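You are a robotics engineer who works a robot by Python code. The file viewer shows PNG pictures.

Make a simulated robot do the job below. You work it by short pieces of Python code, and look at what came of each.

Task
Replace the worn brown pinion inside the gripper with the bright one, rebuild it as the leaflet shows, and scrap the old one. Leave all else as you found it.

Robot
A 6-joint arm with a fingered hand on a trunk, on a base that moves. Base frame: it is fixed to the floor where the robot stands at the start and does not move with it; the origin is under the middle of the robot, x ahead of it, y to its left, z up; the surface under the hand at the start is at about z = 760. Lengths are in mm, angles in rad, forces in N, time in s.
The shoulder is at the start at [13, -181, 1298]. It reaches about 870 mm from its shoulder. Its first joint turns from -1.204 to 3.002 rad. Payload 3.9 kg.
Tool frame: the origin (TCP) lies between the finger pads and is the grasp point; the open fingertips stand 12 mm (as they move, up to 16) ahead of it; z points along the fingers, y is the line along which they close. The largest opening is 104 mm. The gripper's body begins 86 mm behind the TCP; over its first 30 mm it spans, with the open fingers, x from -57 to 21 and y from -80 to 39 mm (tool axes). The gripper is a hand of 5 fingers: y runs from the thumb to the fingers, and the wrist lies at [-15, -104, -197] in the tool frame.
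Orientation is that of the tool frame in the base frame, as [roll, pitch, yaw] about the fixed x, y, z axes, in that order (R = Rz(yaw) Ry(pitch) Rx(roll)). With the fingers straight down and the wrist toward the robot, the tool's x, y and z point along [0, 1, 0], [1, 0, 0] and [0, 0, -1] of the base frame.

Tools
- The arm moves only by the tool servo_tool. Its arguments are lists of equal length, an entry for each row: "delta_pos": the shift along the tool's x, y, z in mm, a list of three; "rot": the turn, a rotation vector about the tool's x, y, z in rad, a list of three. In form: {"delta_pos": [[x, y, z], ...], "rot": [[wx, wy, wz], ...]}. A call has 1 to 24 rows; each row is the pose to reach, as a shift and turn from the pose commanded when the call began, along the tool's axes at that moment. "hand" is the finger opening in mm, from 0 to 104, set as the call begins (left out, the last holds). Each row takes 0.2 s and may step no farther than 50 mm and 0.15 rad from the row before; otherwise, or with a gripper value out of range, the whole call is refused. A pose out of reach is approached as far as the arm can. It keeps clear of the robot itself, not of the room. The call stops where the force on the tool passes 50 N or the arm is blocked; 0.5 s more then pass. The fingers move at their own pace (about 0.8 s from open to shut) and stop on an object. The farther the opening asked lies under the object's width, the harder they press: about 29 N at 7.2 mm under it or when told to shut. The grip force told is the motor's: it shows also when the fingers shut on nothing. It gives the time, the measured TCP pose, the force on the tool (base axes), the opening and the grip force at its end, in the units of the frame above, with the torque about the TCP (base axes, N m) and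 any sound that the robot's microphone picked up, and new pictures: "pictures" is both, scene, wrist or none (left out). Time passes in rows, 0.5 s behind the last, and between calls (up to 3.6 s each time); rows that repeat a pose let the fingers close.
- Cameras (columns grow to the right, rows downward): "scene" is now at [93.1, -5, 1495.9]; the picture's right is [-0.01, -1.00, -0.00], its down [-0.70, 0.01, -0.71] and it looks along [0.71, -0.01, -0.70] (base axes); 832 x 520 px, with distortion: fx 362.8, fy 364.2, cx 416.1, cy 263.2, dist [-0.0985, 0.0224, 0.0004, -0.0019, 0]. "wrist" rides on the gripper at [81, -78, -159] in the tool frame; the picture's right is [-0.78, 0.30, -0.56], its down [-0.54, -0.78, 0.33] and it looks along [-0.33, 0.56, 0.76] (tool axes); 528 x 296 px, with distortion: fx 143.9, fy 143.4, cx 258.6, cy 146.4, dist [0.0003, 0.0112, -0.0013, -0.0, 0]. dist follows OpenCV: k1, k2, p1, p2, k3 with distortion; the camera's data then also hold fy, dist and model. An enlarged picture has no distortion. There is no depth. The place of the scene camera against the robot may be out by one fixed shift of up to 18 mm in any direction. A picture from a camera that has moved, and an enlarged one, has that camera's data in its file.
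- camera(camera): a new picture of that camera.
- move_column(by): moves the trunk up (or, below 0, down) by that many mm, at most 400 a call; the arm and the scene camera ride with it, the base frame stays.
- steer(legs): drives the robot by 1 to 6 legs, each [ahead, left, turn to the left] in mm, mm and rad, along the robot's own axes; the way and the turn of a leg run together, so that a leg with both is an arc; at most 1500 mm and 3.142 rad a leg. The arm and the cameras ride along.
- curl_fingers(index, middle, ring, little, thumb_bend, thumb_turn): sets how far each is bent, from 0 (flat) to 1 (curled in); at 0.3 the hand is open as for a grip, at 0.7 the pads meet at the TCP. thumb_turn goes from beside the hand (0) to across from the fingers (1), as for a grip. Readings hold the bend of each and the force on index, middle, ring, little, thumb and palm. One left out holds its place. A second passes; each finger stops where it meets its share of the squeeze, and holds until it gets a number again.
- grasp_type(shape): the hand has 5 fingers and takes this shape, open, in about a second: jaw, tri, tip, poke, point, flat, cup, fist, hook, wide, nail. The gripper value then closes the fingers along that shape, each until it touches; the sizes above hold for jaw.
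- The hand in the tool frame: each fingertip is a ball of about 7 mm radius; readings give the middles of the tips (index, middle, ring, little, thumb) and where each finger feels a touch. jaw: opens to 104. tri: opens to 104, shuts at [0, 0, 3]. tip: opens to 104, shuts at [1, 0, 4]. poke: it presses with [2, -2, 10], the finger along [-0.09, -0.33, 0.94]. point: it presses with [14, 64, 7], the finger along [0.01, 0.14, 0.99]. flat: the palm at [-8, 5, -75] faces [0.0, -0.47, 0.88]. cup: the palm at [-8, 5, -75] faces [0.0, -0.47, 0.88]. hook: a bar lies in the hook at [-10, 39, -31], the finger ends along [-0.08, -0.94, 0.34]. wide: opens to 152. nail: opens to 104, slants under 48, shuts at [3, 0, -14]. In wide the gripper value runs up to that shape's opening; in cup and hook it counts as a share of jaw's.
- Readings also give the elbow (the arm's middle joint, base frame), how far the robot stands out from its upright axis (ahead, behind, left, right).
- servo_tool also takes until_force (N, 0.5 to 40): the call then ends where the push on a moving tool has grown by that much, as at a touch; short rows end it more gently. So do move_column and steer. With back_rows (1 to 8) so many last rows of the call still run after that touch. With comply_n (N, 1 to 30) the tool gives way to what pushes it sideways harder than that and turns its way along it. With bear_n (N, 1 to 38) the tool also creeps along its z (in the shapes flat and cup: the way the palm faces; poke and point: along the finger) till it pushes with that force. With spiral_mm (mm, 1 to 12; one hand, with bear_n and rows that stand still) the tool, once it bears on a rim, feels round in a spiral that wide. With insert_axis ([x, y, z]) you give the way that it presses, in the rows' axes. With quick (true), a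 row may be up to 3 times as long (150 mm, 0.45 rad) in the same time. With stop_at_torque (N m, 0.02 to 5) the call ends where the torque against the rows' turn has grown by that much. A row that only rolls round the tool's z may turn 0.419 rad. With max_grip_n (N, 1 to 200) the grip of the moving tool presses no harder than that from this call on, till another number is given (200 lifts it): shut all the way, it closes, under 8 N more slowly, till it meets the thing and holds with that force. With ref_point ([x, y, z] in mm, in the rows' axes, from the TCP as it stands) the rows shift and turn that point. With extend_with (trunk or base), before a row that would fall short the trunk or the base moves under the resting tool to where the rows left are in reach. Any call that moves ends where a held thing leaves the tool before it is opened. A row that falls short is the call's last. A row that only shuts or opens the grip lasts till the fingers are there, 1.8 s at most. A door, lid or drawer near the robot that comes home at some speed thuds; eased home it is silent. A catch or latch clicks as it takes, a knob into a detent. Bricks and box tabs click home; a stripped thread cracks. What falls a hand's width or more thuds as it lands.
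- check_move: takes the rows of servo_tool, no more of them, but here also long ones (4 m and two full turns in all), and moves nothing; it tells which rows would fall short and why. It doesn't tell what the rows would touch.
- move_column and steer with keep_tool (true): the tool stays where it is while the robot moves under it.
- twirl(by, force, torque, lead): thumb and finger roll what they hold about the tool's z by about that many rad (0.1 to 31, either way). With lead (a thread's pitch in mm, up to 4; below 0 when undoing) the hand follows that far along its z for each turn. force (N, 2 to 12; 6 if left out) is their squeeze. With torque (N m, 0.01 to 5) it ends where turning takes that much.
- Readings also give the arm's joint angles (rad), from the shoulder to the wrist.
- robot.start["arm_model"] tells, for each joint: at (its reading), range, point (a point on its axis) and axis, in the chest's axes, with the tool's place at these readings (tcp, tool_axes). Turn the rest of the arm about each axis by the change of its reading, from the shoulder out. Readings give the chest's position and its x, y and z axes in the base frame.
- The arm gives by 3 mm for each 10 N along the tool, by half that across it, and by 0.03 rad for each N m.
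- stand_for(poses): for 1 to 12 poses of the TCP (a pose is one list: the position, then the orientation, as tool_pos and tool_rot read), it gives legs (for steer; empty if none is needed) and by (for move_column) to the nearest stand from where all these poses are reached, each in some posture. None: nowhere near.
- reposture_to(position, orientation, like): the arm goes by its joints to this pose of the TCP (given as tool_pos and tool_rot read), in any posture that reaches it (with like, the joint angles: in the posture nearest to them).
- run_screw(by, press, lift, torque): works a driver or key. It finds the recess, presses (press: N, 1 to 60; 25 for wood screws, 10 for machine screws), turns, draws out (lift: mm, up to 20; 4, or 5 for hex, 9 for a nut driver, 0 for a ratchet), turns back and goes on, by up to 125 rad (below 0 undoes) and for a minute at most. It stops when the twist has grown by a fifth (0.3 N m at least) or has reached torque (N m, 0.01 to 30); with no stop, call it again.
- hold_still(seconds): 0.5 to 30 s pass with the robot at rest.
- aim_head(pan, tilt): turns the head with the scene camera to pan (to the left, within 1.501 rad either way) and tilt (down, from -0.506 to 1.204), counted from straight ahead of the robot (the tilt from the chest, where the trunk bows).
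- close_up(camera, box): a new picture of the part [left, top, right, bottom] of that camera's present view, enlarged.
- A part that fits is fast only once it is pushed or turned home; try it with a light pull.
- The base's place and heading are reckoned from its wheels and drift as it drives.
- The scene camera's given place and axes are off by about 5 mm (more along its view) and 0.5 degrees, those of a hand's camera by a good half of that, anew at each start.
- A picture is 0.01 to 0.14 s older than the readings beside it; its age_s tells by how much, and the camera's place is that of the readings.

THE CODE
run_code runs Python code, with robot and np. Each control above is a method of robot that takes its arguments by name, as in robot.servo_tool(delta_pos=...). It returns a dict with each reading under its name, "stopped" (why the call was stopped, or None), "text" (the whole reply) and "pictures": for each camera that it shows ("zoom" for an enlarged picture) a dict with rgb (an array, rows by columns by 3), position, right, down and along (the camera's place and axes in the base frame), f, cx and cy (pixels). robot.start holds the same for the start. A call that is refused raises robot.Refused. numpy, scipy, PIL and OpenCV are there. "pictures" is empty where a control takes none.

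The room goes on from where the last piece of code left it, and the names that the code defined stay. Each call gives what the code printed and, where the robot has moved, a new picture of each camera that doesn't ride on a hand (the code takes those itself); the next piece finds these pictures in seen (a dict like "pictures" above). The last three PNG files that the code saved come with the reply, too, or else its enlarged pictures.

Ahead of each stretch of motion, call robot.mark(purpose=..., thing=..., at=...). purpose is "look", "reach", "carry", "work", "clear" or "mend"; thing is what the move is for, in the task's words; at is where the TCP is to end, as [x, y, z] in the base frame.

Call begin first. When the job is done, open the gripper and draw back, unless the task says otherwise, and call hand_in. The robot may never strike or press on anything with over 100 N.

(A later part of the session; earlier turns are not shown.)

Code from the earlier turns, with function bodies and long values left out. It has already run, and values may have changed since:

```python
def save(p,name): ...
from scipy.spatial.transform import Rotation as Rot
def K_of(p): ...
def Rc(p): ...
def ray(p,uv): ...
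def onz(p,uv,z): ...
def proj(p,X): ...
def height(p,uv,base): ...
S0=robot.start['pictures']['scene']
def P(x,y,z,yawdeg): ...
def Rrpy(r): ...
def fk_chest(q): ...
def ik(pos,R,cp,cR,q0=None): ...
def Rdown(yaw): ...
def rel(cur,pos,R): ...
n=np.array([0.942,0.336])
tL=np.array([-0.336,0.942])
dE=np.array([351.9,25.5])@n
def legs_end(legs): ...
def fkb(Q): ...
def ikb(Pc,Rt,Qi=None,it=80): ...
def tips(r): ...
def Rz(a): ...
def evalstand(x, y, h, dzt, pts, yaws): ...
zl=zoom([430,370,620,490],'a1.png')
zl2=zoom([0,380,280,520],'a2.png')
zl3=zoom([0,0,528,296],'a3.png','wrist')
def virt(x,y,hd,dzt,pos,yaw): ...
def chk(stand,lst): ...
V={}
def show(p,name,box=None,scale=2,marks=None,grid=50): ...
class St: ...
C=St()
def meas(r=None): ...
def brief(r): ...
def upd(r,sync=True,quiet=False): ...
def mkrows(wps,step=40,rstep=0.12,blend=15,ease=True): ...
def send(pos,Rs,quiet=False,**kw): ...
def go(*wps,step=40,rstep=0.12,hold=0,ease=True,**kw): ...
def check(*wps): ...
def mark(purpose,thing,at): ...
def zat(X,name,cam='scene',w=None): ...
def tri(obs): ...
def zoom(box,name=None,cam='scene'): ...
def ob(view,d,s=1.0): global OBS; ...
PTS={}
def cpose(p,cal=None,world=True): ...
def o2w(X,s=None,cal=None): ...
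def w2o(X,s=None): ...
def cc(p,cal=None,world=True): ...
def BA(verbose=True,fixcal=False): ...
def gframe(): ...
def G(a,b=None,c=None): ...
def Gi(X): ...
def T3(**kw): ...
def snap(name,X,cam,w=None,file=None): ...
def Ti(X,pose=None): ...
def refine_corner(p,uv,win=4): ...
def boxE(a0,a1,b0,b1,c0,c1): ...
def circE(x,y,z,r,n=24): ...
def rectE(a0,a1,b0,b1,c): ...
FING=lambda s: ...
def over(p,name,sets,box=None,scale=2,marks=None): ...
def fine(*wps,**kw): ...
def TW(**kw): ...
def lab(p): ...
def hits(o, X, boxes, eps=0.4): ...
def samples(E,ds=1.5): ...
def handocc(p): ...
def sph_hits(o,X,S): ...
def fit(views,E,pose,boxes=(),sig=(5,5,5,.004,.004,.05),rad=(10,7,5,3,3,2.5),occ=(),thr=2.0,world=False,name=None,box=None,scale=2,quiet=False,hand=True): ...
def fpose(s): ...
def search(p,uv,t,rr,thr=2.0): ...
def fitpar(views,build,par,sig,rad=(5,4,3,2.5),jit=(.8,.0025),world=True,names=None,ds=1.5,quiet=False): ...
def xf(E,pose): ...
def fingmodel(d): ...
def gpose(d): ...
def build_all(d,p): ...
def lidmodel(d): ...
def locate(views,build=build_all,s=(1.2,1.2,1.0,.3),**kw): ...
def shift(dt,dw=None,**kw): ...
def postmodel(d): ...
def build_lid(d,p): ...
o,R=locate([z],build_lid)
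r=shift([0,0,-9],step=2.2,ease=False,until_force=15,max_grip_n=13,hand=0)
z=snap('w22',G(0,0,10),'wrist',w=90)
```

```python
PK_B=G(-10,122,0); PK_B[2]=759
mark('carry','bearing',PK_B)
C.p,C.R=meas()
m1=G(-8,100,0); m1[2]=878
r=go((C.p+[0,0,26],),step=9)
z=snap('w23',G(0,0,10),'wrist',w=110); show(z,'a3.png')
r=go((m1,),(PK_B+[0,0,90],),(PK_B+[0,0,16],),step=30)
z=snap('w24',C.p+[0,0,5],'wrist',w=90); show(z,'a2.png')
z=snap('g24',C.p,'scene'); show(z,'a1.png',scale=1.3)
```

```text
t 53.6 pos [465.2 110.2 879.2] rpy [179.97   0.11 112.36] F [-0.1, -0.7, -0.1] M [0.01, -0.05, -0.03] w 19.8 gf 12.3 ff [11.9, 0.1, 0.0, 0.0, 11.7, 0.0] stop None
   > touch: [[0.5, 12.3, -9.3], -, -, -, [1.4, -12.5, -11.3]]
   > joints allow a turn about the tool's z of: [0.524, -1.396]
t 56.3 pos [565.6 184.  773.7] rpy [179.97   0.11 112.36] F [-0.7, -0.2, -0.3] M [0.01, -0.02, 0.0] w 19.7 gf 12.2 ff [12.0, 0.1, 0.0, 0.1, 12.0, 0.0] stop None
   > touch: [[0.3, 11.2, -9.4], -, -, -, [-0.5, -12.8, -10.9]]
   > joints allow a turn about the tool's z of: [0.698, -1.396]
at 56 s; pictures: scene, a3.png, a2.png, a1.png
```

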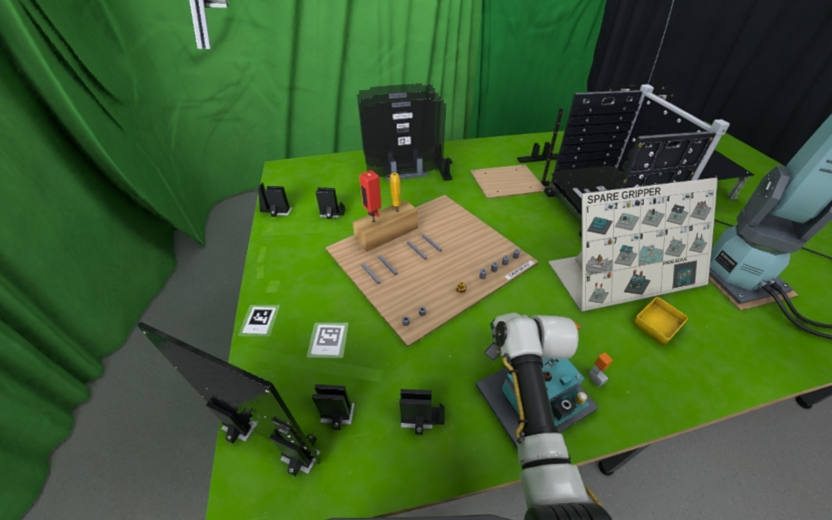

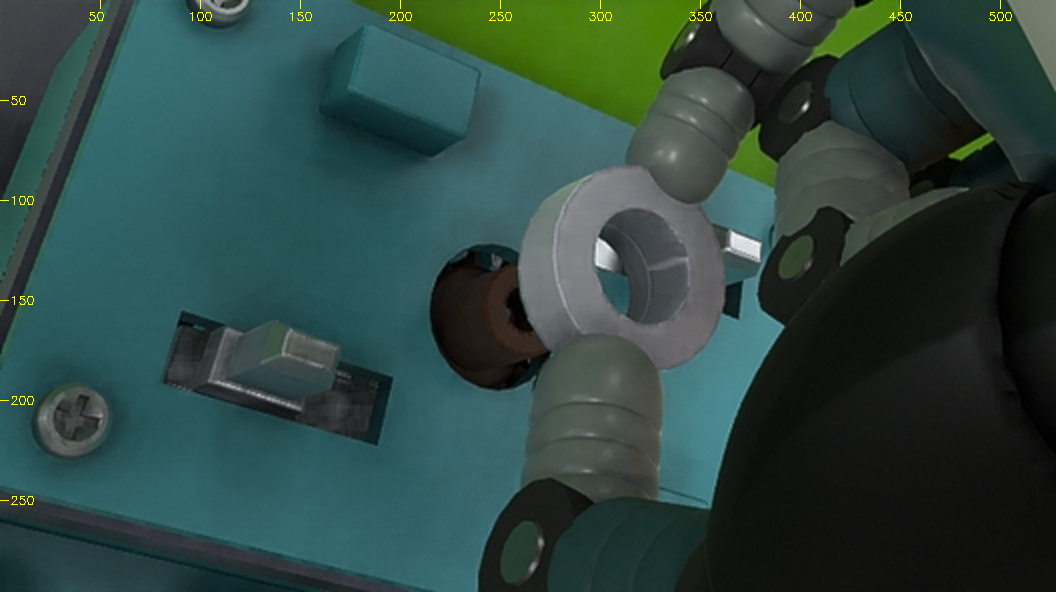

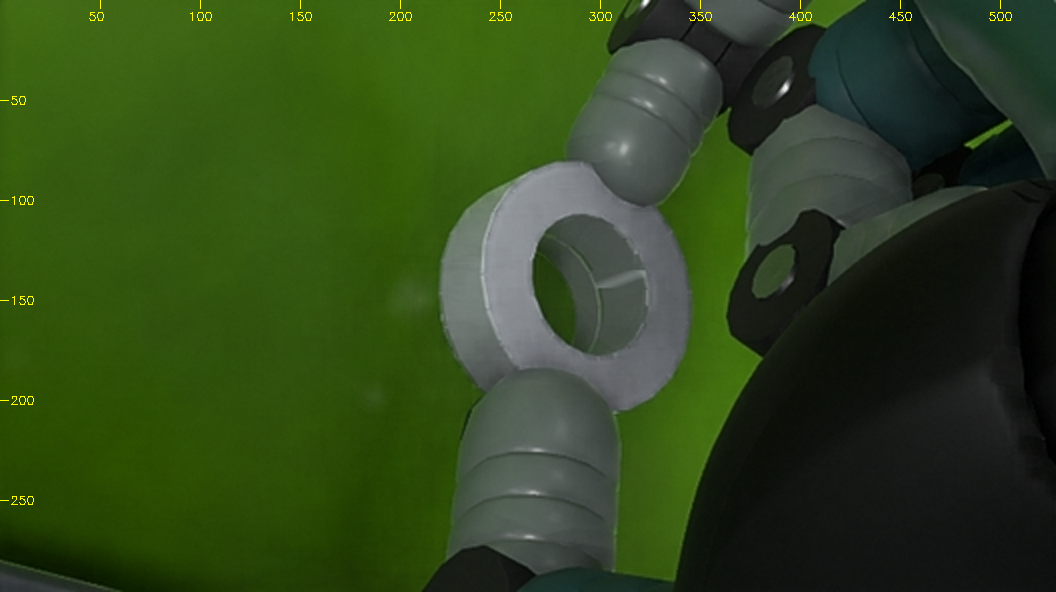

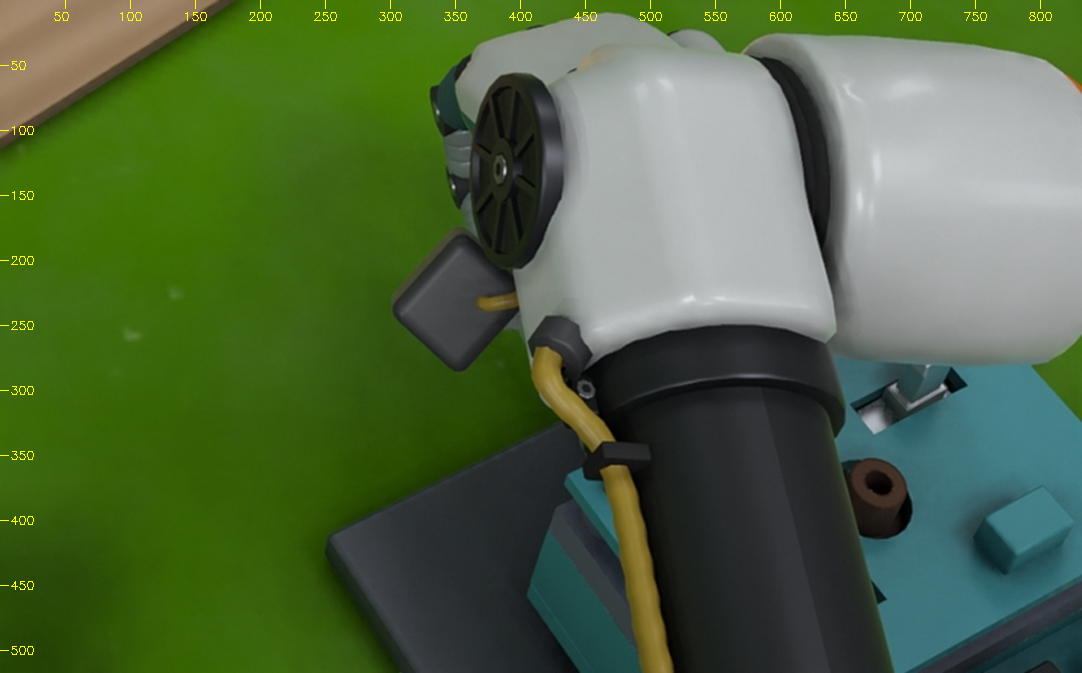

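```python
C.p,C.R=meas()
r=shift([0,0,8],step=4)
r=shift([0,0,12],step=1.2,until_force=1.8,ease=False); print(r['fingertips'])
z=snap('w25',C.p+[0,0,5],'wrist',w=90); show(z,'a2.png')
```

```text
t 57.2 pos [564.8 187.2 767.2] rpy [-179.97    0.11  112.36] F [0.1, -0.8, -0.5] M [-0.01, 0.02, -0.01] w 19.7 gf 12.9 ff [11.9, 0.0, 0.0, 0.0, 12.0, 0.0] stop None
   > touch: [[-0.2, 11.4, -10.1], -, -, -, [-0.8, -13.1, -11.7]]
   > joints allow a turn about the tool's z of: [0.698, -1.396]
t 59.1 pos [563.1 188.1 762.1] rpy [-179.97    0.11  112.36] F [0.0, 0.2, 0.8] M [-0.03, 0.04, -0.02] w 19.7 gf 12.9 ff [12.0, 0.1, 0.1, 0.1, 12.6, 0.0] stop stopped in row 7: the force on the tool changed by as much as was asked; the commanded pose now lies on the row's line, as far along as the tool got
   > touch: [[-1.0, 11.9, -10.6], -, -, -, [0.4, -13.3, -10.5]]
   > joints allow a turn about the tool's z of: [0.698, -1.222]
   > stopped in row 7: the force on the tool changed by as much as was asked; the commanded pose now lies on the row's line, as far along as the tool got
[[2.7, 16.5, -14.6], [-9.2, -3.1, -59.4], [-25.9, -4.1, -65.7], [-37.0, -6.4, -71.7], [2.2, -18.9, -14.8]]
at 59 s; pictures: scene, a2.png
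```

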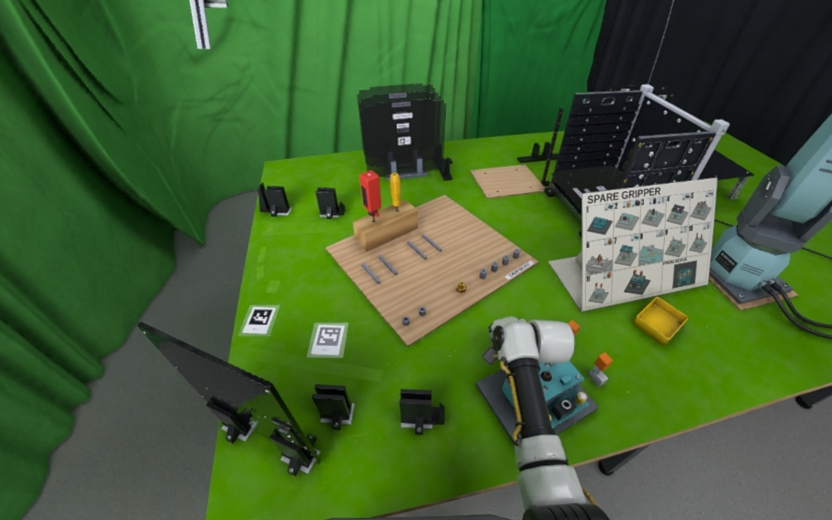

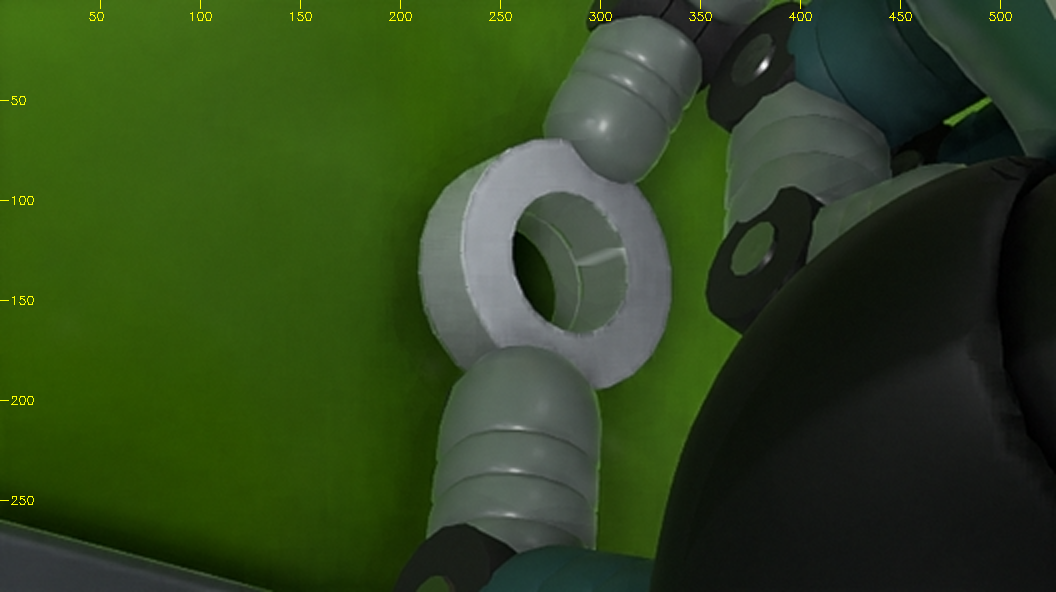

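```python
mark('clear','bearing',C.p+[0,0,40])
r=go((C.p,),hand=38,quiet=True)
r=shift([0,0,-40],step=20)
z=snap('w26',PK_B+[0,0,10],'wrist',w=90); show(z,'a2.png')
for k in ('dtop','dh','yh','ytop','k1','k2','k3','k4','h1','h2','h3','h4','pin','bF','bR'): print(k,PTS[k])
q=cc(V['d1']); zt=PTS['dtop'][2]
print('top corners',[onz(q,u,zt-3) for u in [(297,106),(361,79),(412,115),(343,148)]])
dc=PTS['dtop']; e44=np.array([np.cos(np.radians(43)),np.sin(np.radians(43)),0])
for nm,uv,off in (('bar end centre',(408,348),-30),('bar root',(392,333),-14),('body bottom front',(392,322),-20),('chuck bottom front',(388,350),-14)):
    o,v=ray(q,uv); nn=np.array([-e44[1],e44[0],0]); t=((dc-o)@nn)/(v@nn); X=o+v*t; print(nm,(X-dc)@e44,X[2], 'if at',off,height(q,uv,dc+off*e44)[2])
V['d2']=zat(dc-[0,0,110],'a1.png',w=70); V['d2']['stand']=1
```

```text
t 61.6 pos [564.9 185.9 803.1] rpy [179.85   0.   112.41] F [-0.4, 0.5, 0.1] M [-0.02, 0.03, 0.0] w 37.3 gf 0.1 ff [0.0, 0.0, 0.1, 0.0, 0.1, 0.0] stop None
   > joints allow a turn about the tool's z of: [0.698, -1.571]
dtop [932.07 548.07 997.13]
dh [931.58 549.4  840.43]
yh [990.31 487.55 840.43]
ytop [988.87 489.51 966.91]
k1 [872.13 563.75 840.43]
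k2 [999.02 423.71 840.42]
k3 [922.36 611.37 840.43]
k4 [1050.73  472.    840.44]
h1 [805.43 222.92 792.66]
h2 [835.96 189.8  792.66]
h3 [866.78 156.91 792.67]
h4 [897.67 123.76 792.66]
pin [751.86 281.65 794.68]
bF [564.82 401.57 767.44]
bR [884.18  57.24 767.44]
top corners [array([933.3 , 574.11, 994.13]), array([959.71, 549.94, 994.13]), array([930.57, 520.48, 994.13]), array([900.14, 545.75, 994.13])]
bar end centre -28.85067181932506 878.0225142933606 if at -30 878.7635939966254
bar root -14.338522797286142 878.4682512934216 if at -14 878.2524277762635
body bottom front -15.5470166865921 885.716526788239 if at -20 888.5247736159059
chuck bottom front -8.314635406767332 864.6598991499914 if at -14 868.3490459488281
at 62 s; pictures: scene, a2.png, a1.png
```

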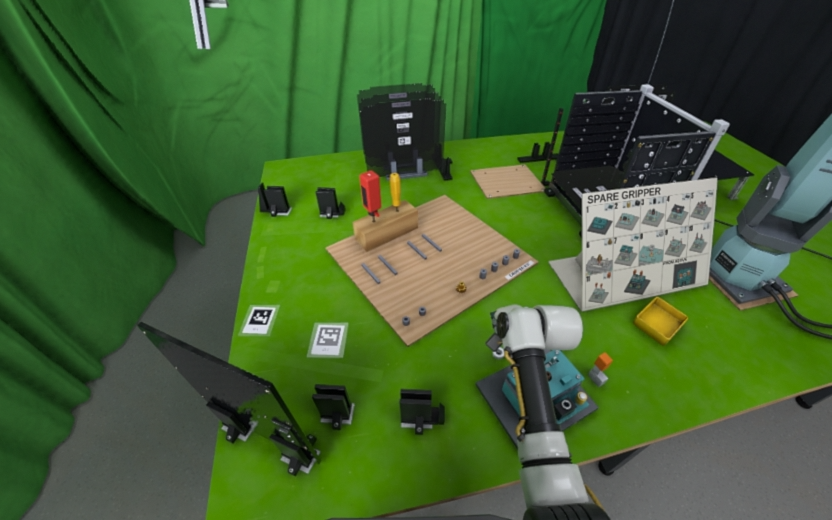

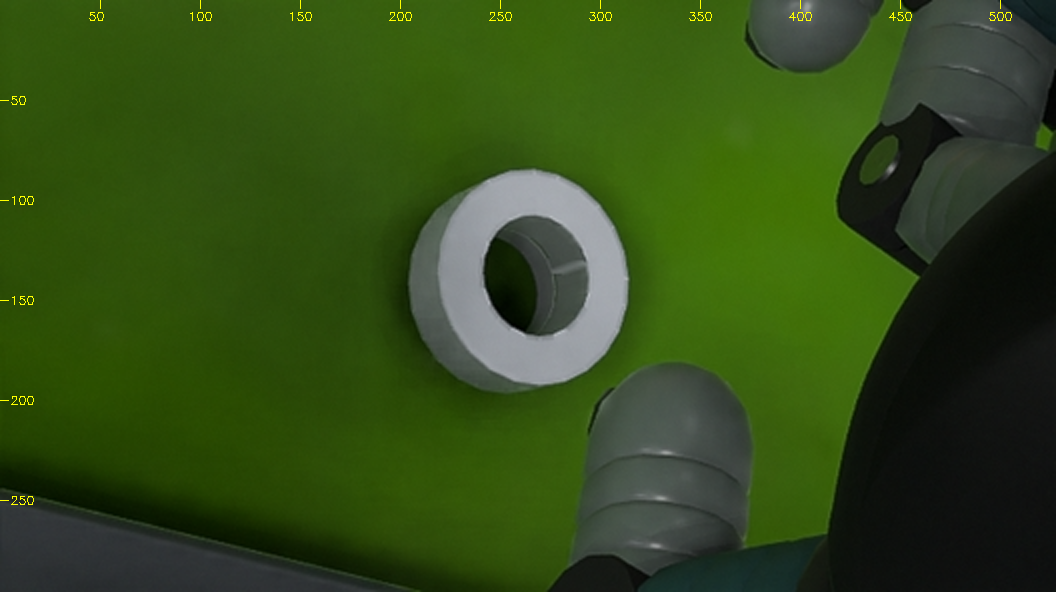

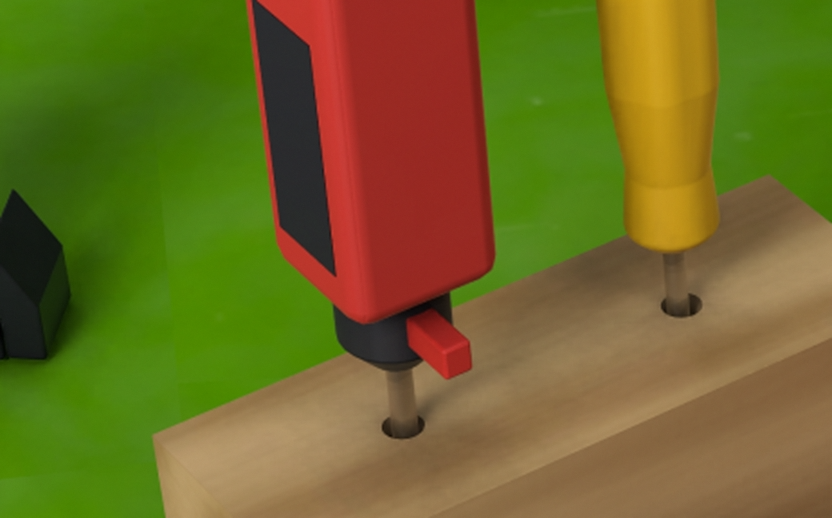

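```python
q=cc(V['s1']); ed=[onz(q,u,760) for u in [(330,507),(400,493),(600,447),(790,390)]]; print(ed,[e[:2]@n for e in ed])
ze=zoom([380,440,520,520],'a1.png')
dp=[(932,548,955),(932,548,1035)]
res=[]
for hd in (50,60,70,80,90):
  for gap in (140,170,200):
    for v in range(60,301,30):
      for dzt in (0,-100,-180):
        c=n*(dE-gap)+tL*v
        m=evalstand(c[0],c[1],np.radians(hd),dzt,dp,[133])
        if m.min()>-.5: res.append((gap,m.min(),hd,v,dzt,c[0],c[1]))
res.sort(key=lambda r:(-r[0],-r[1]))
for gp in (200,170,140):
    for r in [r for r in res if r[0]==gp][:6]: print(np.array(r))
for pz in ([P(932,548,955,133)],[P(900,536,955,133),P(900,536,1030,133)],[P(880,530,955,133),P(880,530,1030,133)],[P(860,520,955,133),P(860,520,1030,133)]):
    r=robot.stand_for(poses=pz); print(r['legs'],r['by'])
    if r['legs']:
        x,y,h=legs_end(r['legs']); c=np.array([11.7,320.3])+Rz(.129)[:2,:2]@[x,y]; print(c,np.degrees(h+.129),'gap',dE-c@n,'v',c@tL)
```

```text
[array([216.58, 495.95, 760.  ]), array([254.48, 375.37, 760.  ]), array([370.03,  -7.3 , 760.  ]), array([ 524.31, -488.98,  760.  ])] [np.float64(370.65452046878954), np.float64(365.8405711624639), np.float64(346.11161676039694), np.float64(329.6031381079063)]
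[ 170.      0.54   90.    180.   -100.     99.71  226.7 ]
[ 170.      0.43   90.    180.   -180.     99.71  226.7 ]
[ 170.      0.37   90.    150.   -180.    109.79  198.44]
[170.     0.3   90.   210.     0.    89.63 254.96]
[170.     0.27  90.   180.     0.    99.71 226.7 ]
[ 170.      0.25   90.    120.   -180.    119.87  170.18]
[ 140.      0.78   90.    120.   -100.    148.13  180.26]
[ 140.      0.72   90.    120.   -180.    148.13  180.26]
[ 140.      0.7    90.     90.   -100.    158.21  152.  ]
[ 140.      0.69   80.    270.   -100.     97.73  321.56]
[ 140.      0.65   80.    270.   -180.     97.73  321.56]
[ 140.      0.62   80.    210.   -100.    117.89  265.04]
[[525.0, 675.0, 0.0]] -100.0
[ 445.5  1057.23] 7.39115555718762 gap -434.83592196252016 v 846.2201236477279
[[525.0, 675.0, 0.0]] 0.0
[ 445.5  1057.23] 7.39115555718762 gap -434.83592196252016 v 846.2201236477279
[[525.0, 675.0, 0.0], [0.0, 0.0, -0.262]] -200.0
[ 445.5  1057.23] -7.62033867523995 gap -434.83592196252016 v 846.2201236477279
[[525.0, 675.0, 0.0], [0.0, 0.0, -0.262]] -200.0
[ 445.5  1057.23] -7.62033867523995 gap -434.83592196252016 v 846.2201236477279
at 62 s; pictures: scene, a1.png
```

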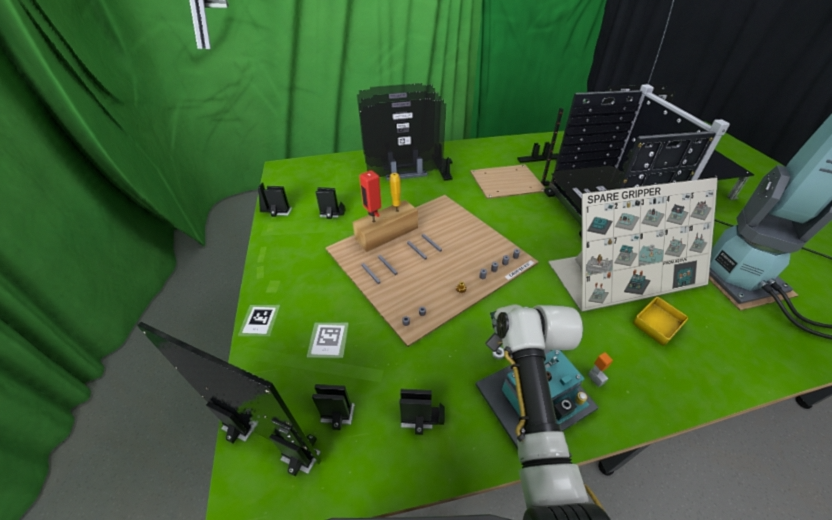

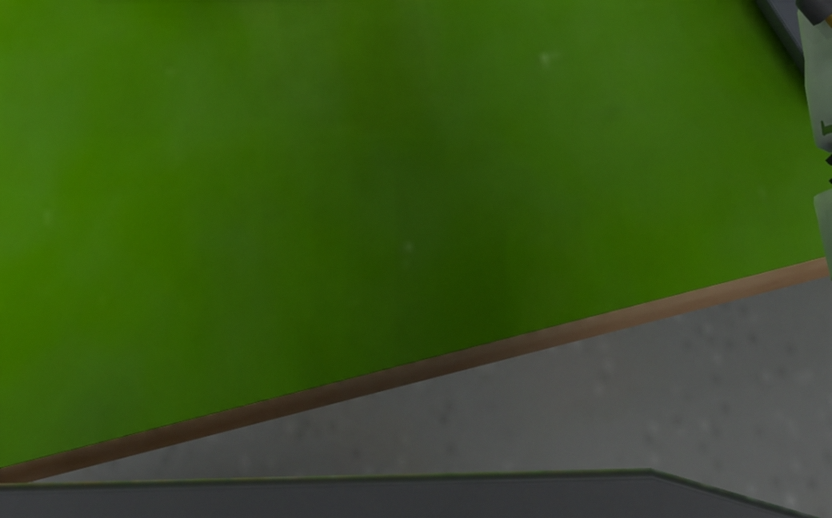

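```python
ze.update(cam='scene',stand=1); q=cc(ze); e1=onz(q,(0,467),760); e2=onz(q,(822,258),760)
ze2=zoom([660,370,800,457],'a1.png'); ze2.update(cam='scene',stand=1)
print(e1,e2,np.degrees(np.arctan2(*(e1-e2)[1::-1]))-90)
show(V['w1f'],'a2.png',(0,150,160,296),5,grid=20); show(zl3,'a3.png',(0,180,160,296),5,grid=20)
```

```text
[215.88 405.56 760.  ] [298.22 157.34 760.  ] 18.35122037461214
at 62 s; pictures: a1.png, a2.png, a3.png
```

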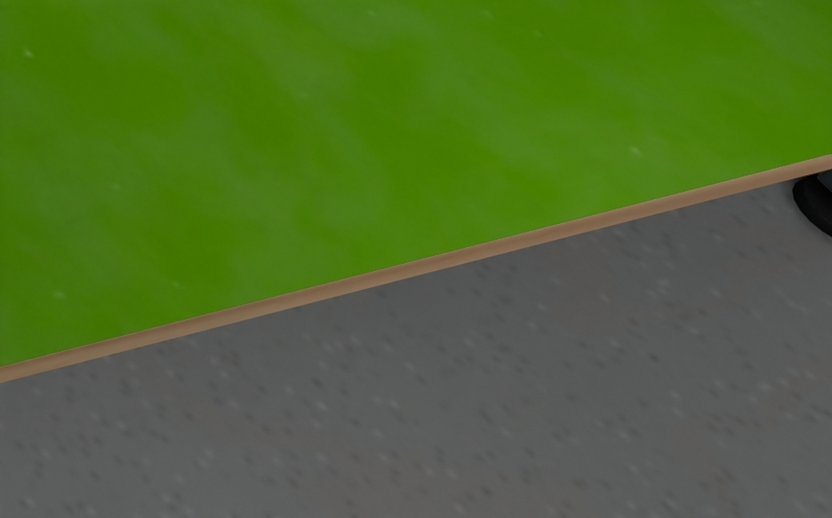

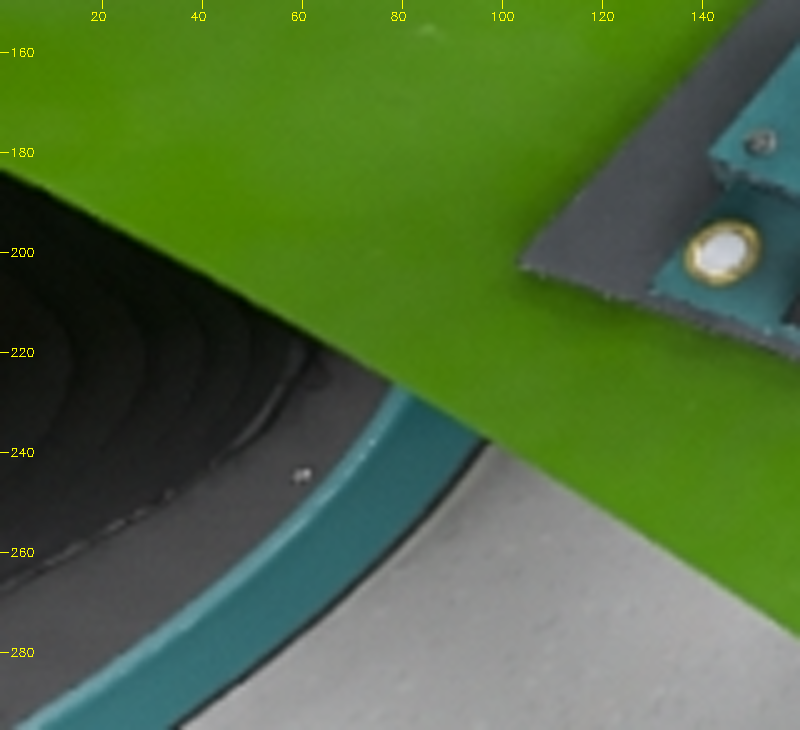

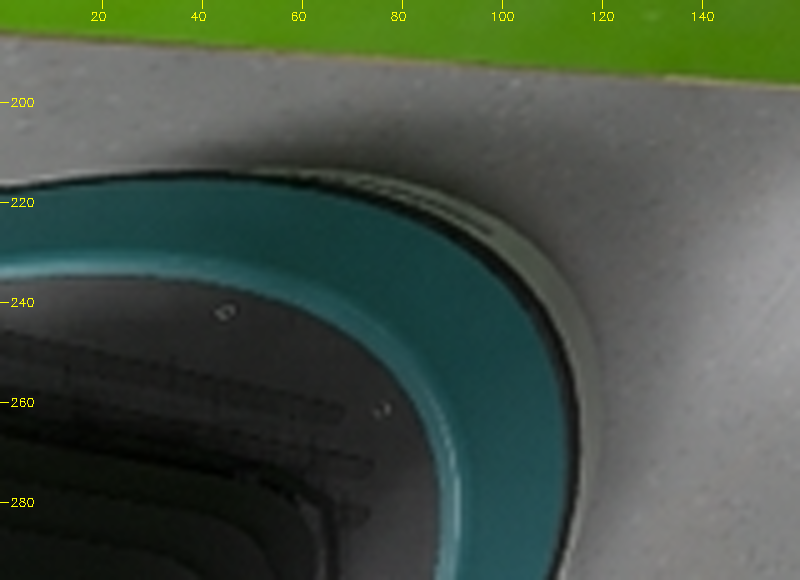

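```python
ze2['_R']=None; ze2.pop('_R'); q=cc(ze2); e3=onz(q,(0,367),760); e4=onz(q,(830,154),760); print(e3,e4)
ed=np.array([e1,e2,e3,e4])[:,:2]; c0=ed.mean(0); d_=np.linalg.svd(ed-c0)[2][0]; d_*=np.sign(d_[1]); tL=d_; n=np.array([tL[1],-tL[0]]); dE=c0@n; print(n,np.degrees(np.arctan2(n[1],n[0])),dE,(ed-c0)@n)
for z in (150,220,300):
    print(z,'outline',[onz(zl3,u,z)[:2].round() for u in [(0,216),(50,213),(90,220),(112,240),(119,265),(113,295)]])
for z in (220,300,380):
    print(z,'foot',[onz(zl3,u,z)[:2].round() for u in [(0,262),(50,274),(65,282),(66,295)]])
    q=V['w1f']; print(z,'foot2',[(Rz(.129).T@(onz(q,u,z)-[11.7,320.3,0]))[:2].round() for u in [(62,220),(50,237),(0,267)]])
S0.update(cam='scene',stand=0); zl.update(cam='scene',stand=0)
lg=onz(cc(zl),(308,308),0); print('leg',lg,lg[:2]@n-dE,lg[:2]@tL)
lg=onz(cc(V['s1']),(606,466),0); print('leg',lg,lg[:2]@n-dE,lg[:2]@tL)
print('table left edge v',[onz(cc(V['s1']),u,760)[:2]@tL for u in [(265,161),(207,510)]],'driver',PTS['dtop'][:2]@n-dE,PTS['dtop'][:2]@tL)
zl2.update(cam='scene',stand=0); print([ (onz(cc(zl2),(690,515),z)[:2]@n-dE,onz(cc(zl2),(690,515),z)[:2]@tL) for z in (0,100,200)])
print('black plate', [ (onz(cc(V['s1']),u,760)[:2]@n-dE,onz(cc(V['s1']),u,760)[:2]@tL) for u in [(300,462),(235,432),(335,420),(420,422)]])
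b=onz(cc(V['s1']),(318,458),765); print(height(cc(V['s1']),(273,384),b)); b=onz(cc(V['s1']),(432,424),762); print(height(cc(V['s1']),(431,392),b))
```

```text
[ 394.26 -130.18  760.  ] [ 522.89 -515.58  760.  ]
[0.95 0.32] 18.43818992083526 332.89352759705173 [ 0.18 -0.22 -0.04  0.08]
150 outline [array([233., 175.]), array([278.,  80.]), array([293., -38.]), array([ 253., -151.]), array([ 184., -230.]), array([  98., -274.])]
220 outline [array([245., 146.]), array([287.,  58.]), array([302., -51.]), array([ 264., -156.]), array([ 200., -229.]), array([ 120., -270.])]
300 outline [array([260., 113.]), array([298.,  33.]), array([311., -67.]), array([ 277., -162.]), array([ 219., -229.]), array([ 146., -266.])]
220 foot [array([147.,  54.]), array([142., -69.]), array([ 131., -119.]), array([ 103., -146.])]
220 foot2 [array([ 140., -112.]), array([ 101., -145.]), array([  19., -153.])]
300 foot [array([171.,  29.]), array([166., -83.]), array([ 156., -128.]), array([ 130., -153.])]
300 foot2 [array([ 158., -125.]), array([ 123., -156.]), array([  48., -163.])]
380 foot [array([194.,   4.]), array([190., -97.]), array([ 181., -137.]), array([ 158., -159.])]
380 foot2 [array([ 176., -139.]), array([ 144., -167.]), array([  76., -173.])]
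leg [ 573.1  -352.57    0.  ] 99.28004048648683 -515.7333327995691
leg [ 582.28 -353.59    0.  ] 107.66672308973023 -519.6025369202937
table left edge v [np.float64(626.1072903562782), np.float64(622.6874814284671)] driver 724.6734324588682 225.14094128595252
[(np.float64(119.85602607789463), np.float64(507.47001313443985)), (np.float64(94.34935193941709), np.float64(471.065873148317)), (np.float64(68.84267780093955), np.float64(434.6617331621942))]
black plate [(np.float64(118.05291440870252), np.float64(454.5050910175204)), (np.float64(201.42732339464555), np.float64(587.4248091548369)), (np.float64(188.3442336611448), np.float64(382.60488218147)), (np.float64(148.44871303002776), np.float64(212.21007927500995))]
[ 296.14  538.32 1059.95]
[386.93 333.78 902.98]
at 62 s; pictures: none, as the robot has not moved
```

```python
def sf(poses,tag=''):
    r=robot.stand_for(poses=poses)
    if r['legs'] is None: print(tag,None); return
    x,y,h=legs_end(r['legs']); x0,y0,h0=C.r['robot x, y, heading']; c=np.array([x0,y0])+Rz(h0)[:2,:2]@[x,y]
    print(tag,c,'hd %.0f'%np.degrees(h+h0),'by',r['by'],'gap %.0f v %.0f'%(dE-c@n,c@tL))
for v in (-150,-80,0):
  for u in (600,640,670,700,730):
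    q=n*(dE+u)+tL*v; sf([P(q[0],q[1],955,125)],(u,v))
```

```text
(600, -150) [189.3  116.37] hd 22 by -300.0 gap 117 v 51
(640, -150) [189.3  116.37] hd 22 by -300.0 gap 117 v 51
(670, -150) [189.3  116.37] hd 22 by -300.0 gap 117 v 51
(700, -150) None
(730, -150) None
(600, -80) [189.3  116.37] hd 22 by -300.0 gap 117 v 51
(640, -80) [189.3  116.37] hd 22 by -300.0 gap 117 v 51
(670, -80) [189.3  116.37] hd 22 by -300.0 gap 117 v 51
(700, -80) None
(730, -80) None
(600, 0) [189.3  116.37] hd 22 by -300.0 gap 117 v 51
(640, 0) [189.3  116.37] hd 22 by -300.0 gap 117 v 51
(670, 0) [189.3  116.37] hd 22 by -300.0 gap 117 v 51
(700, 0) None
(730, 0) None
at 62 s; pictures: scene
```

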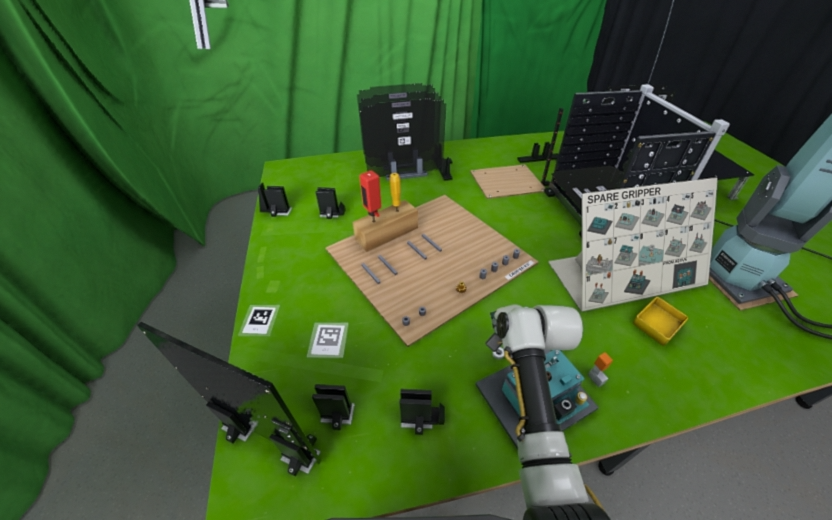

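```python
x0,y0,h0=C.r['robot x, y, heading']
def rb(p): return np.array([x0,y0,0])+Rz(h0)@np.array(p,float)
def probe(az,z,pitch=25):
    a=np.radians(az); out=np.array([np.cos(a),np.sin(a),0]); pt=np.radians(pitch)
    zt=-out*np.cos(pt)+np.array([0,0,-1])*np.sin(pt); best=None
    for roll in range(0,360,30):
        x_=np.cross([0,0,1],zt); x_/=np.linalg.norm(x_); R=np.c_[x_,np.cross(zt,x_),zt]@Rz(np.radians(roll))
        Pp=np.array([out*r_+[0,0,z] for r_ in (260,100)])
        Q,err,m,_=ikb(Pp-[-25.5,-6,1297],np.array([R,R]),it=80)
        if err.max()<1 and (best is None or m.min()>best[0]): best=(m.min(),R,roll)
    if best is None: print(az,z,'no ik'); return
    R=Rz(h0)@best[1]
    wp=[(rb([400,-400,850]),Rdown(100)),(rb(out*300+[60,0,z]),R)]+[(rb(out*r_+[0,0,z]),R) for r_ in range(260,60,-10)]
    D=[(C.R.T@(w[0]-C.p)).tolist() for w in wp];W=[Rot.from_matrix(C.R.T@w[1]).as_rotvec().tolist() for w in wp]
    print(az,z,best[0],best[2],robot.check_move(delta_pos=D,rot=W)['text'][:330])
for az in (-90,-65,-45,-20):
    for z in (750,850): probe(az,z)
```

```text
-90 750 0.14957389281008027 90 would fall short: row 2, 3, 4, 5, 6, 7, 8, 9, 10, 11, 12, 13, 14, 15, 16, 17, 18, 19, 20, 21, 22 (row 2: the arm can't take that pose from this posture; short by 198.0 mm and 0.646 rad; no clear posture reaches the last pose from here; it does with the base 0.0 mm ahead and 100.0 to the left; with extend_with the robot looks for
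-90 850 0.040369398032493065 60 would fall short: row 2, 3, 4, 5, 6, 7, 8, 9, 10, 11, 19, 20, 21, 22 (row 2: the arm can't take that pose from this posture; short by 261.0 mm and 0.908 rad; no clear posture reaches the last pose from here; it does with the base 0.0 mm ahead and 100.0 to the left; with extend_with the robot looks for a place from which the rows
-65 750 0.37179802059876244 90 would fall short: row 10, 11, 12, 13, 14, 15, 16, 17, 18, 19, 20, 21, 22 (row 10: the arm would meet the robot's body; short by 9.0 mm and 0.0 rad; no clear posture reaches the last pose from here; it does with the base 141.0 mm ahead and 141.0 to the left; with extend_with the robot looks for a place from which the rows are in 
-65 850 0.3212737378583539 60 would fall short: row 14, 15, 16, 17, 18, 19, 20, 21, 22 (row 14: the arm would meet the robot's body; short by 11.0 mm and 0.0 rad; no clear posture reaches the last pose from here; it does with the base 71.0 mm ahead and 71.0 to the left; with extend_with the robot looks for a place from which the rows are in reach)
fingertips
-45 750 0.5034162564562794 120 would fall short: row 7, 8, 9, 10, 11, 12, 13, 14, 15, 16, 17, 18, 19, 20, 21, 22 (row 7: the arm would meet the robot's body; short by 5.0 mm and 0.0 rad; no clear posture reaches the last pose from here; it does with the base 141.0 mm ahead and 141.0 to the left; with extend_with the robot looks for a place from which the rows
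-45 850 0.33953842913190435 90 would fall short: row 14, 15, 16, 17, 18, 19, 20, 21, 22 (row 14: the arm would meet the robot's body; short by 12.0 mm and 0.0 rad; no clear posture reaches the last pose from here; it does with the base -71.0 mm ahead and 71.0 to the left; with extend_with the robot looks for a place from which the rows are in reach)
fingertip
-20 750 0.10100203450273071 120 would fall short: row 7, 8, 9, 10, 11, 12, 13, 14, 15, 16, 17, 18, 19, 20, 21, 22 (row 7: the arm would meet the robot's body; short by 7.0 mm and 0.0 rad; no clear posture reaches the last pose from here; it does with the base -71.0 mm ahead and 71.0 to the left and the trunk moved by -300.0; with extend_with the robot looks fo
-20 850 no ik
at 62 s; pictures: scene
```

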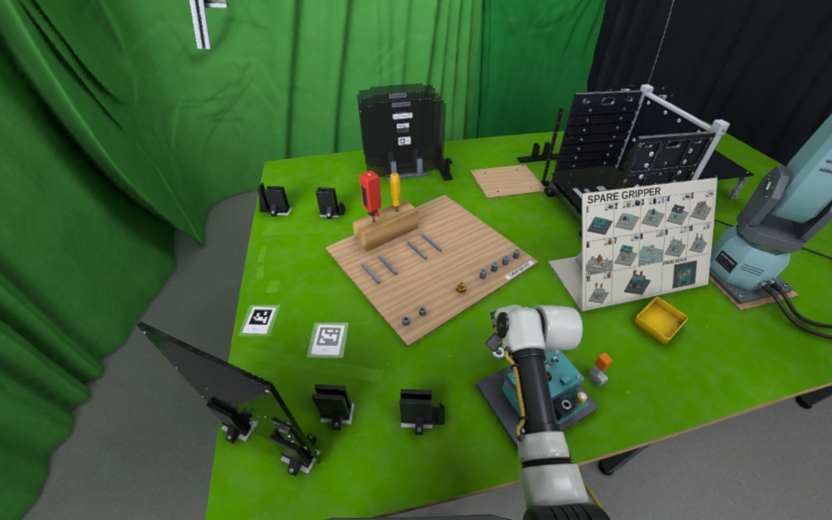

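```python
import re
def probe(az,z,pitch=15):
    a=np.radians(az); out=np.array([np.cos(a),np.sin(a),0]); pt=np.radians(pitch)
    zt=-out*np.cos(pt)+np.array([0,0,-1])*np.sin(pt); cand=[]
    for roll in range(30,181,30):
        x_=np.cross([0,0,1],zt); x_/=np.linalg.norm(x_); R=np.c_[x_,np.cross(zt,x_),zt]@Rz(np.radians(roll))
        Pp=np.array([out*r_+[0,0,z] for r_ in (240,130)])
        Q,err,m,_=ikb(Pp-[-25.5,-6,1297],np.array([R,R]),it=80)
        if err.max()<1: cand.append((m.min(),roll,R))
    cand.sort(key=lambda c:-c[0]); res=[]
    for m,roll,R in cand[:3]:
        R=Rz(h0)@R; rs=list(range(240,50,-10))
        wp=[(rb([400,-400,850]),Rdown(100)),(rb(out*260+[40,0,z+30]),R)]+[(rb(out*r_+[0,0,z]),R) for r_ in rs]
        D=[(C.R.T@(w[0]-C.p)).tolist() for w in wp];W=[Rot.from_matrix(C.R.T@w[1]).as_rotvec().tolist() for w in wp]
        t=robot.check_move(delta_pos=D,rot=W)['text']; mm=re.search(r"\(row (\d+): the arm would meet the robot's body; short by ([\d.]+)",t)
        if mm and int(mm[1])>3: res.append((rs[int(mm[1])-3]+float(mm[2]),roll))
    return sorted(res)
for az in (-30,-45,-60,-75):
    print(az,{z:(lambda r:r[0][0] if r else None)(probe(az,z,pitch=35 if z<720 else 20)) for z in (660,700,740,780,820,860,900,950)})
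```

```text
-30 {660: 209.0, 700: 209.0, 740: 206.0, 780: 206.0, 820: 149.0, 860: 128.0, 900: 100.0, 950: 78.0}
-45 {660: 216.0, 700: 216.0, 740: 213.0, 780: 213.0, 820: 194.0, 860: 140.0, 900: 124.0, 950: 101.0}
-60 {660: 201.0, 700: 201.0, 740: 194.0, 780: 194.0, 820: 174.0, 860: 142.0, 900: 132.0, 950: None}
-75 {660: 182.0, 700: 182.0, 740: 179.0, 780: 179.0, 820: None, 860: None, 900: None, 950: None}
at 62 s; pictures: scene
```

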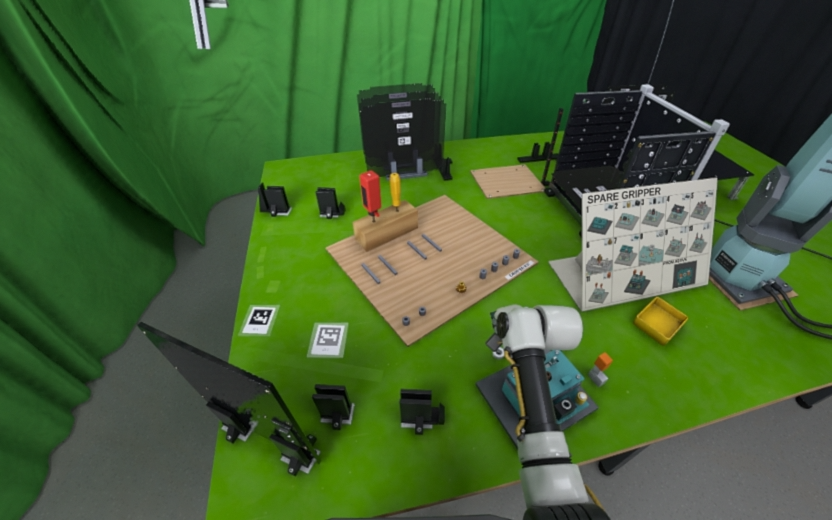

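```python
TR=rb([450,-440,1020]); RT=Rdown(np.degrees(h0)+68)
print(TR, ikb(np.array([[450+25.5,-440+6,1020-1097.]]),np.array([Rdown(68)]))[:3])
check((C.p+[0,0,110],),(TR,RT))
mark('reach','red driver',TR)
r=go((C.p+[10,-10,110],),(TR,RT),step=45,rstep=.13)
r=upd(robot.grasp_type(shape='jaw'),sync=False,quiet=True)
r=upd(robot.move_column(by=-200,keep_tool=True)); print(r['chest position'],r['chest axes'],r['trunk travel left (down, up)'],r['joint angles'],r['elbow'],r['stands out'])
```

```text
[ 514.46  -58.25 1020.  ] (array([[ 0.69,  0.92,  0.  ,  2.05,  0.78, -2.  ,  0.62]]), array([0.]), array([0.]))
every row is in reach
t 64.6 pos [ 516.2  -58.2 1019.7] rpy [-179.85   -0.17   75.46] F [-0.3, 0.7, -1.0] M [-0.01, -0.01, -0.01] w 37.3 gf 0.0 ff [0.0, 0.0, 0.0, 0.1, 0.1, 0.1] stop None
   > joints allow a turn about the tool's z of: [1.047, -1.745]
t 67.3 pos [ 516.   -58.8 1018.1] rpy [-179.85   -0.06   75.46] F [0.0, 0.2, 0.5] M [0.02, 0.0, 0.0] w 95.9 gf 0.0 ff [0.0, 0.0, 0.1, 0.0, 0.0, 0.1] stop None
   > out of reach, approached as far as the arm can: row 1
[-5.7, 312.9, 1241.7] [[0.9906, 0.1321, -0.0343], [-0.1321, 0.9912, 0.0038], [0.0345, 0.0007, 0.9994]] [-347.0, 111.0] [0.072, 1.234, 0.0, 2.142, 0.789, -1.389, 0.927] [130.4, -160.7, 1134.6] [517.0, 295.0, 284.0, 575.0]
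at 67 s; pictures: scene
```

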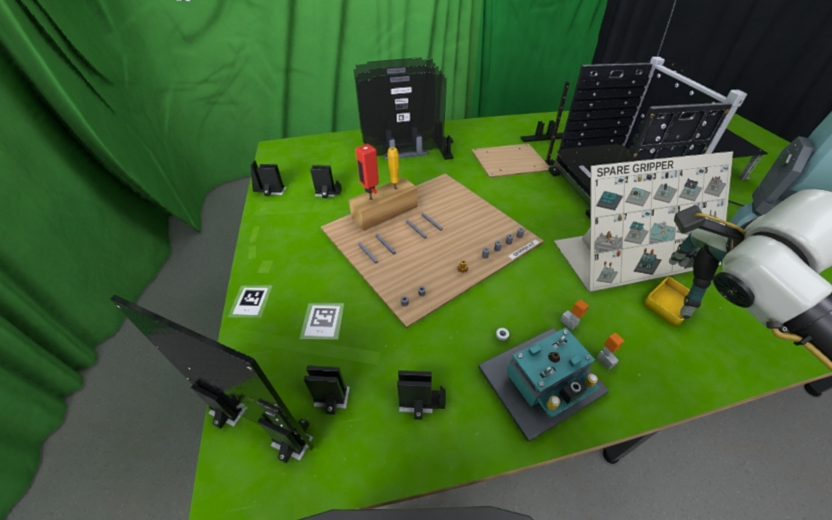

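```python
def Ry(a): c,s=np.cos(a),np.sin(a); return np.array([[c,0,s],[0,1,0],[-s,0,c]])
def chest_model(dzt): return np.array([-25.5-0.135*dzt,-6,1297+dzt]),Ry(0.0104-0.00045*dzt)
def ev(x,y,hd,dzt,poses,q0=None,it=60):
    h=np.radians(hd); c,Rc_=chest_model(dzt); Rw=Rz(h)@Rc_; cw=np.array([x,y,0])+Rz(h)@c
    Pc=np.array([(np.array(p[0],float)-cw)@Rw for p in poses]); Rt=np.array([Rw.T@(Rdown(p[1]) if np.isscalar(p[1]) else p[1]) for p in poses])
    Q,err,marg,pt=ikb(Pc,Rt,q0,it=it); p,R,ax,pt=fkb(Q)
    J=np.concatenate([np.cross(ax,p[:,None]-pt),200*ax],2); sv=np.linalg.svd(J,compute_uv=False)[:,-1]
    return Q,err,marg,sv,cw+pt[:,2]@Rw.T
res=[]; dp=[((932,548,955),133),((932,548,1035),133)]
for hd in (55,62,70,78,86):
  for gap in (135,150,165,180):
    for v in range(90,271,30):
      for dzt in (-130,-200,-270):
        c=n*(dE-gap)+tL*v
        Q,err,m,sv,el=ev(c[0],c[1],hd,dzt,dp,it=50)
        if err.max()<1: res.append((gap,sv.min(),m.min(),hd,v,dzt,c[0],c[1],Q[:,3].min(),Q[:,1].max()))
res.sort(key=lambda r:(-r[0],-r[1]))
for gp in (180,165,150,135):
    for r in [r for r in res if r[0]==gp][:5]: print(np.array(r))
x0,y0,h0=C.r['robot x, y, heading']
for az in (-45,-65): print(az,{z:(lambda r:r[0][0] if r else None)(probe(az,z,pitch=20)) for z in (720,740,760,780,800,830,860,900)})
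```

```text
[ 180.      7.38    0.05   86.    180.   -130.     88.11  219.12    0.56    2.05]
[ 180.      7.16    0.47   86.    210.   -130.     78.63  247.58    0.64    1.97]
[ 180.      6.11    0.62   86.    240.   -130.     69.14  276.04    0.66    1.9 ]
[ 180.      5.06    0.1    86.    150.   -130.     97.6   190.66    0.43    2.13]
[ 180.      4.49    0.61   86.    270.   -130.     59.65  304.5     0.65    1.84]
[ 165.     21.37    0.57   78.    180.   -130.    102.34  223.86    0.61    0.93]
[ 165.     17.58    0.48   78.    150.   -130.    111.83  195.4     0.51    0.86]
[ 165.     14.47    0.23   78.    210.   -130.     92.86  252.32    0.69    2.17]
[ 165.     14.28    0.5    86.    150.   -200.    111.83  195.4     0.76    2.07]
[ 165.     13.87    0.47   86.    120.   -130.    121.32  166.94    0.78    2.1 ]
[ 150.     32.54    0.58   78.    150.   -130.    126.06  200.15    0.79    0.9 ]
[ 150.     31.98    0.56   78.    180.   -130.    116.57  228.61    0.85    0.99]
[ 150.     30.49    0.62   78.    120.   -130.    135.55  171.69    0.7     0.83]
[ 150.     29.89    0.59   70.    240.   -130.     97.6   285.53    0.72    0.85]
[ 150.     29.6     0.61   70.    210.   -130.    107.09  257.07    0.68    0.79]
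[ 135.     40.85    0.55   70.    180.   -130.    130.8   233.35    0.83    0.75]
[ 135.     40.76    0.53   70.    210.   -130.    121.32  261.81    0.88    0.83]
[ 135.     40.27    0.53   78.    120.   -130.    149.78  176.43    0.89    0.86]
[ 135.     39.09    0.52   78.    150.   -130.    140.29  204.89    0.97    0.95]
[ 135.     39.04    0.52   70.    240.   -130.    111.83  290.27    0.92    0.9 ]
-45 {720: None, 740: None, 760: None, 780: None, 800: None, 830: None, 860: None, 900: None}
-65 {720: None, 740: None, 760: None, 780: None, 800: None, 830: None, 860: None, 900: None}
at 89 s; pictures: scene
```

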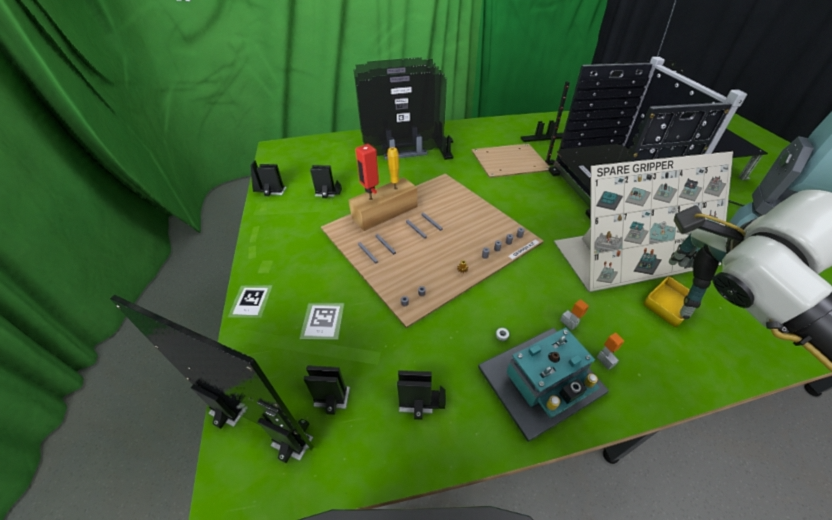

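```python
def probe(az,z,pitch=20,rolls=(90,120),verbose=False):
    x0,y0,h0=C.r['robot x, y, heading']; rb=lambda p:np.array([x0,y0,0])+Rz(h0)@np.array(p,float)
    a=np.radians(az); out=np.array([np.cos(a),np.sin(a),0]); pt=np.radians(pitch)
    zt=-out*np.cos(pt)+np.array([0,0,-1])*np.sin(pt); res=[]
    for roll in rolls:
        x_=np.cross([0,0,1],zt); x_/=np.linalg.norm(x_); R=Rz(h0)@np.c_[x_,np.cross(zt,x_),zt]@Rz(np.radians(roll)); rs=list(range(240,60,-10))
        wp=[(rb([480,-300,880]),Rdown(np.degrees(h0)+80)),(rb([400,-300,800]),Rdown(np.degrees(h0)+100)),(rb(out*260+[40,0,z+30]),R)]+[(rb(out*r_+[0,0,z]),R) for r_ in rs]
        D=[(C.R.T@(w[0]-C.p)).tolist() for w in wp];W=[Rot.from_matrix(C.R.T@w[1]).as_rotvec().tolist() for w in wp]
        t=robot.check_move(delta_pos=D,rot=W)['text']; mm=re.search(r"\(row (\d+): the arm would meet the robot's body; short by ([\d.]+)",t)
        if verbose: print(t[:260])
        if mm and int(mm[1])>4: res.append(rs[int(mm[1])-4]+float(mm[2]))
    return min(res) if res else None
print(probe(-55,740,verbose=True),probe(-55,800,verbose=True))
```

```text
would fall short: row 7, 8, 9, 10, 11, 12, 13, 14, 15, 16, 17, 18, 19, 20, 21 (row 7: the arm would meet the robot's body; short by 7.0 mm and 0.0 rad; no clear posture reaches the last pose from here; it does with the base -71.0 mm ahead and -71.0 to the left
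would fall short: row 7, 8, 9, 10, 11, 12, 13, 14, 15, 16, 17, 18, 19, 20, 21 (row 7: the arm would meet the robot's body; short by 9.0 mm and 0.0 rad; no clear posture reaches the last pose from here; it does with the base 0.0 mm ahead and 200.0 to the left; 
would fall short: row 9, 10, 11, 12, 13, 14, 15, 16, 17, 18, 19, 20, 21 (row 9: the arm would meet the robot's body; short by 9.0 mm and 0.0 rad; no clear posture reaches the last pose from here; it does with the base -100.0 mm ahead and 0.0 to the left and th
would fall short: row 7, 8, 9, 10, 11, 12, 13, 14, 15, 16, 17, 18, 19, 20, 21 (row 7: the arm would meet the robot's body; short by 9.0 mm and 0.0 rad; no clear posture reaches the last pose from here; it does with the base -100.0 mm ahead and 0.0 to the left 
217.0 199.0
at 92 s; pictures: scene
```

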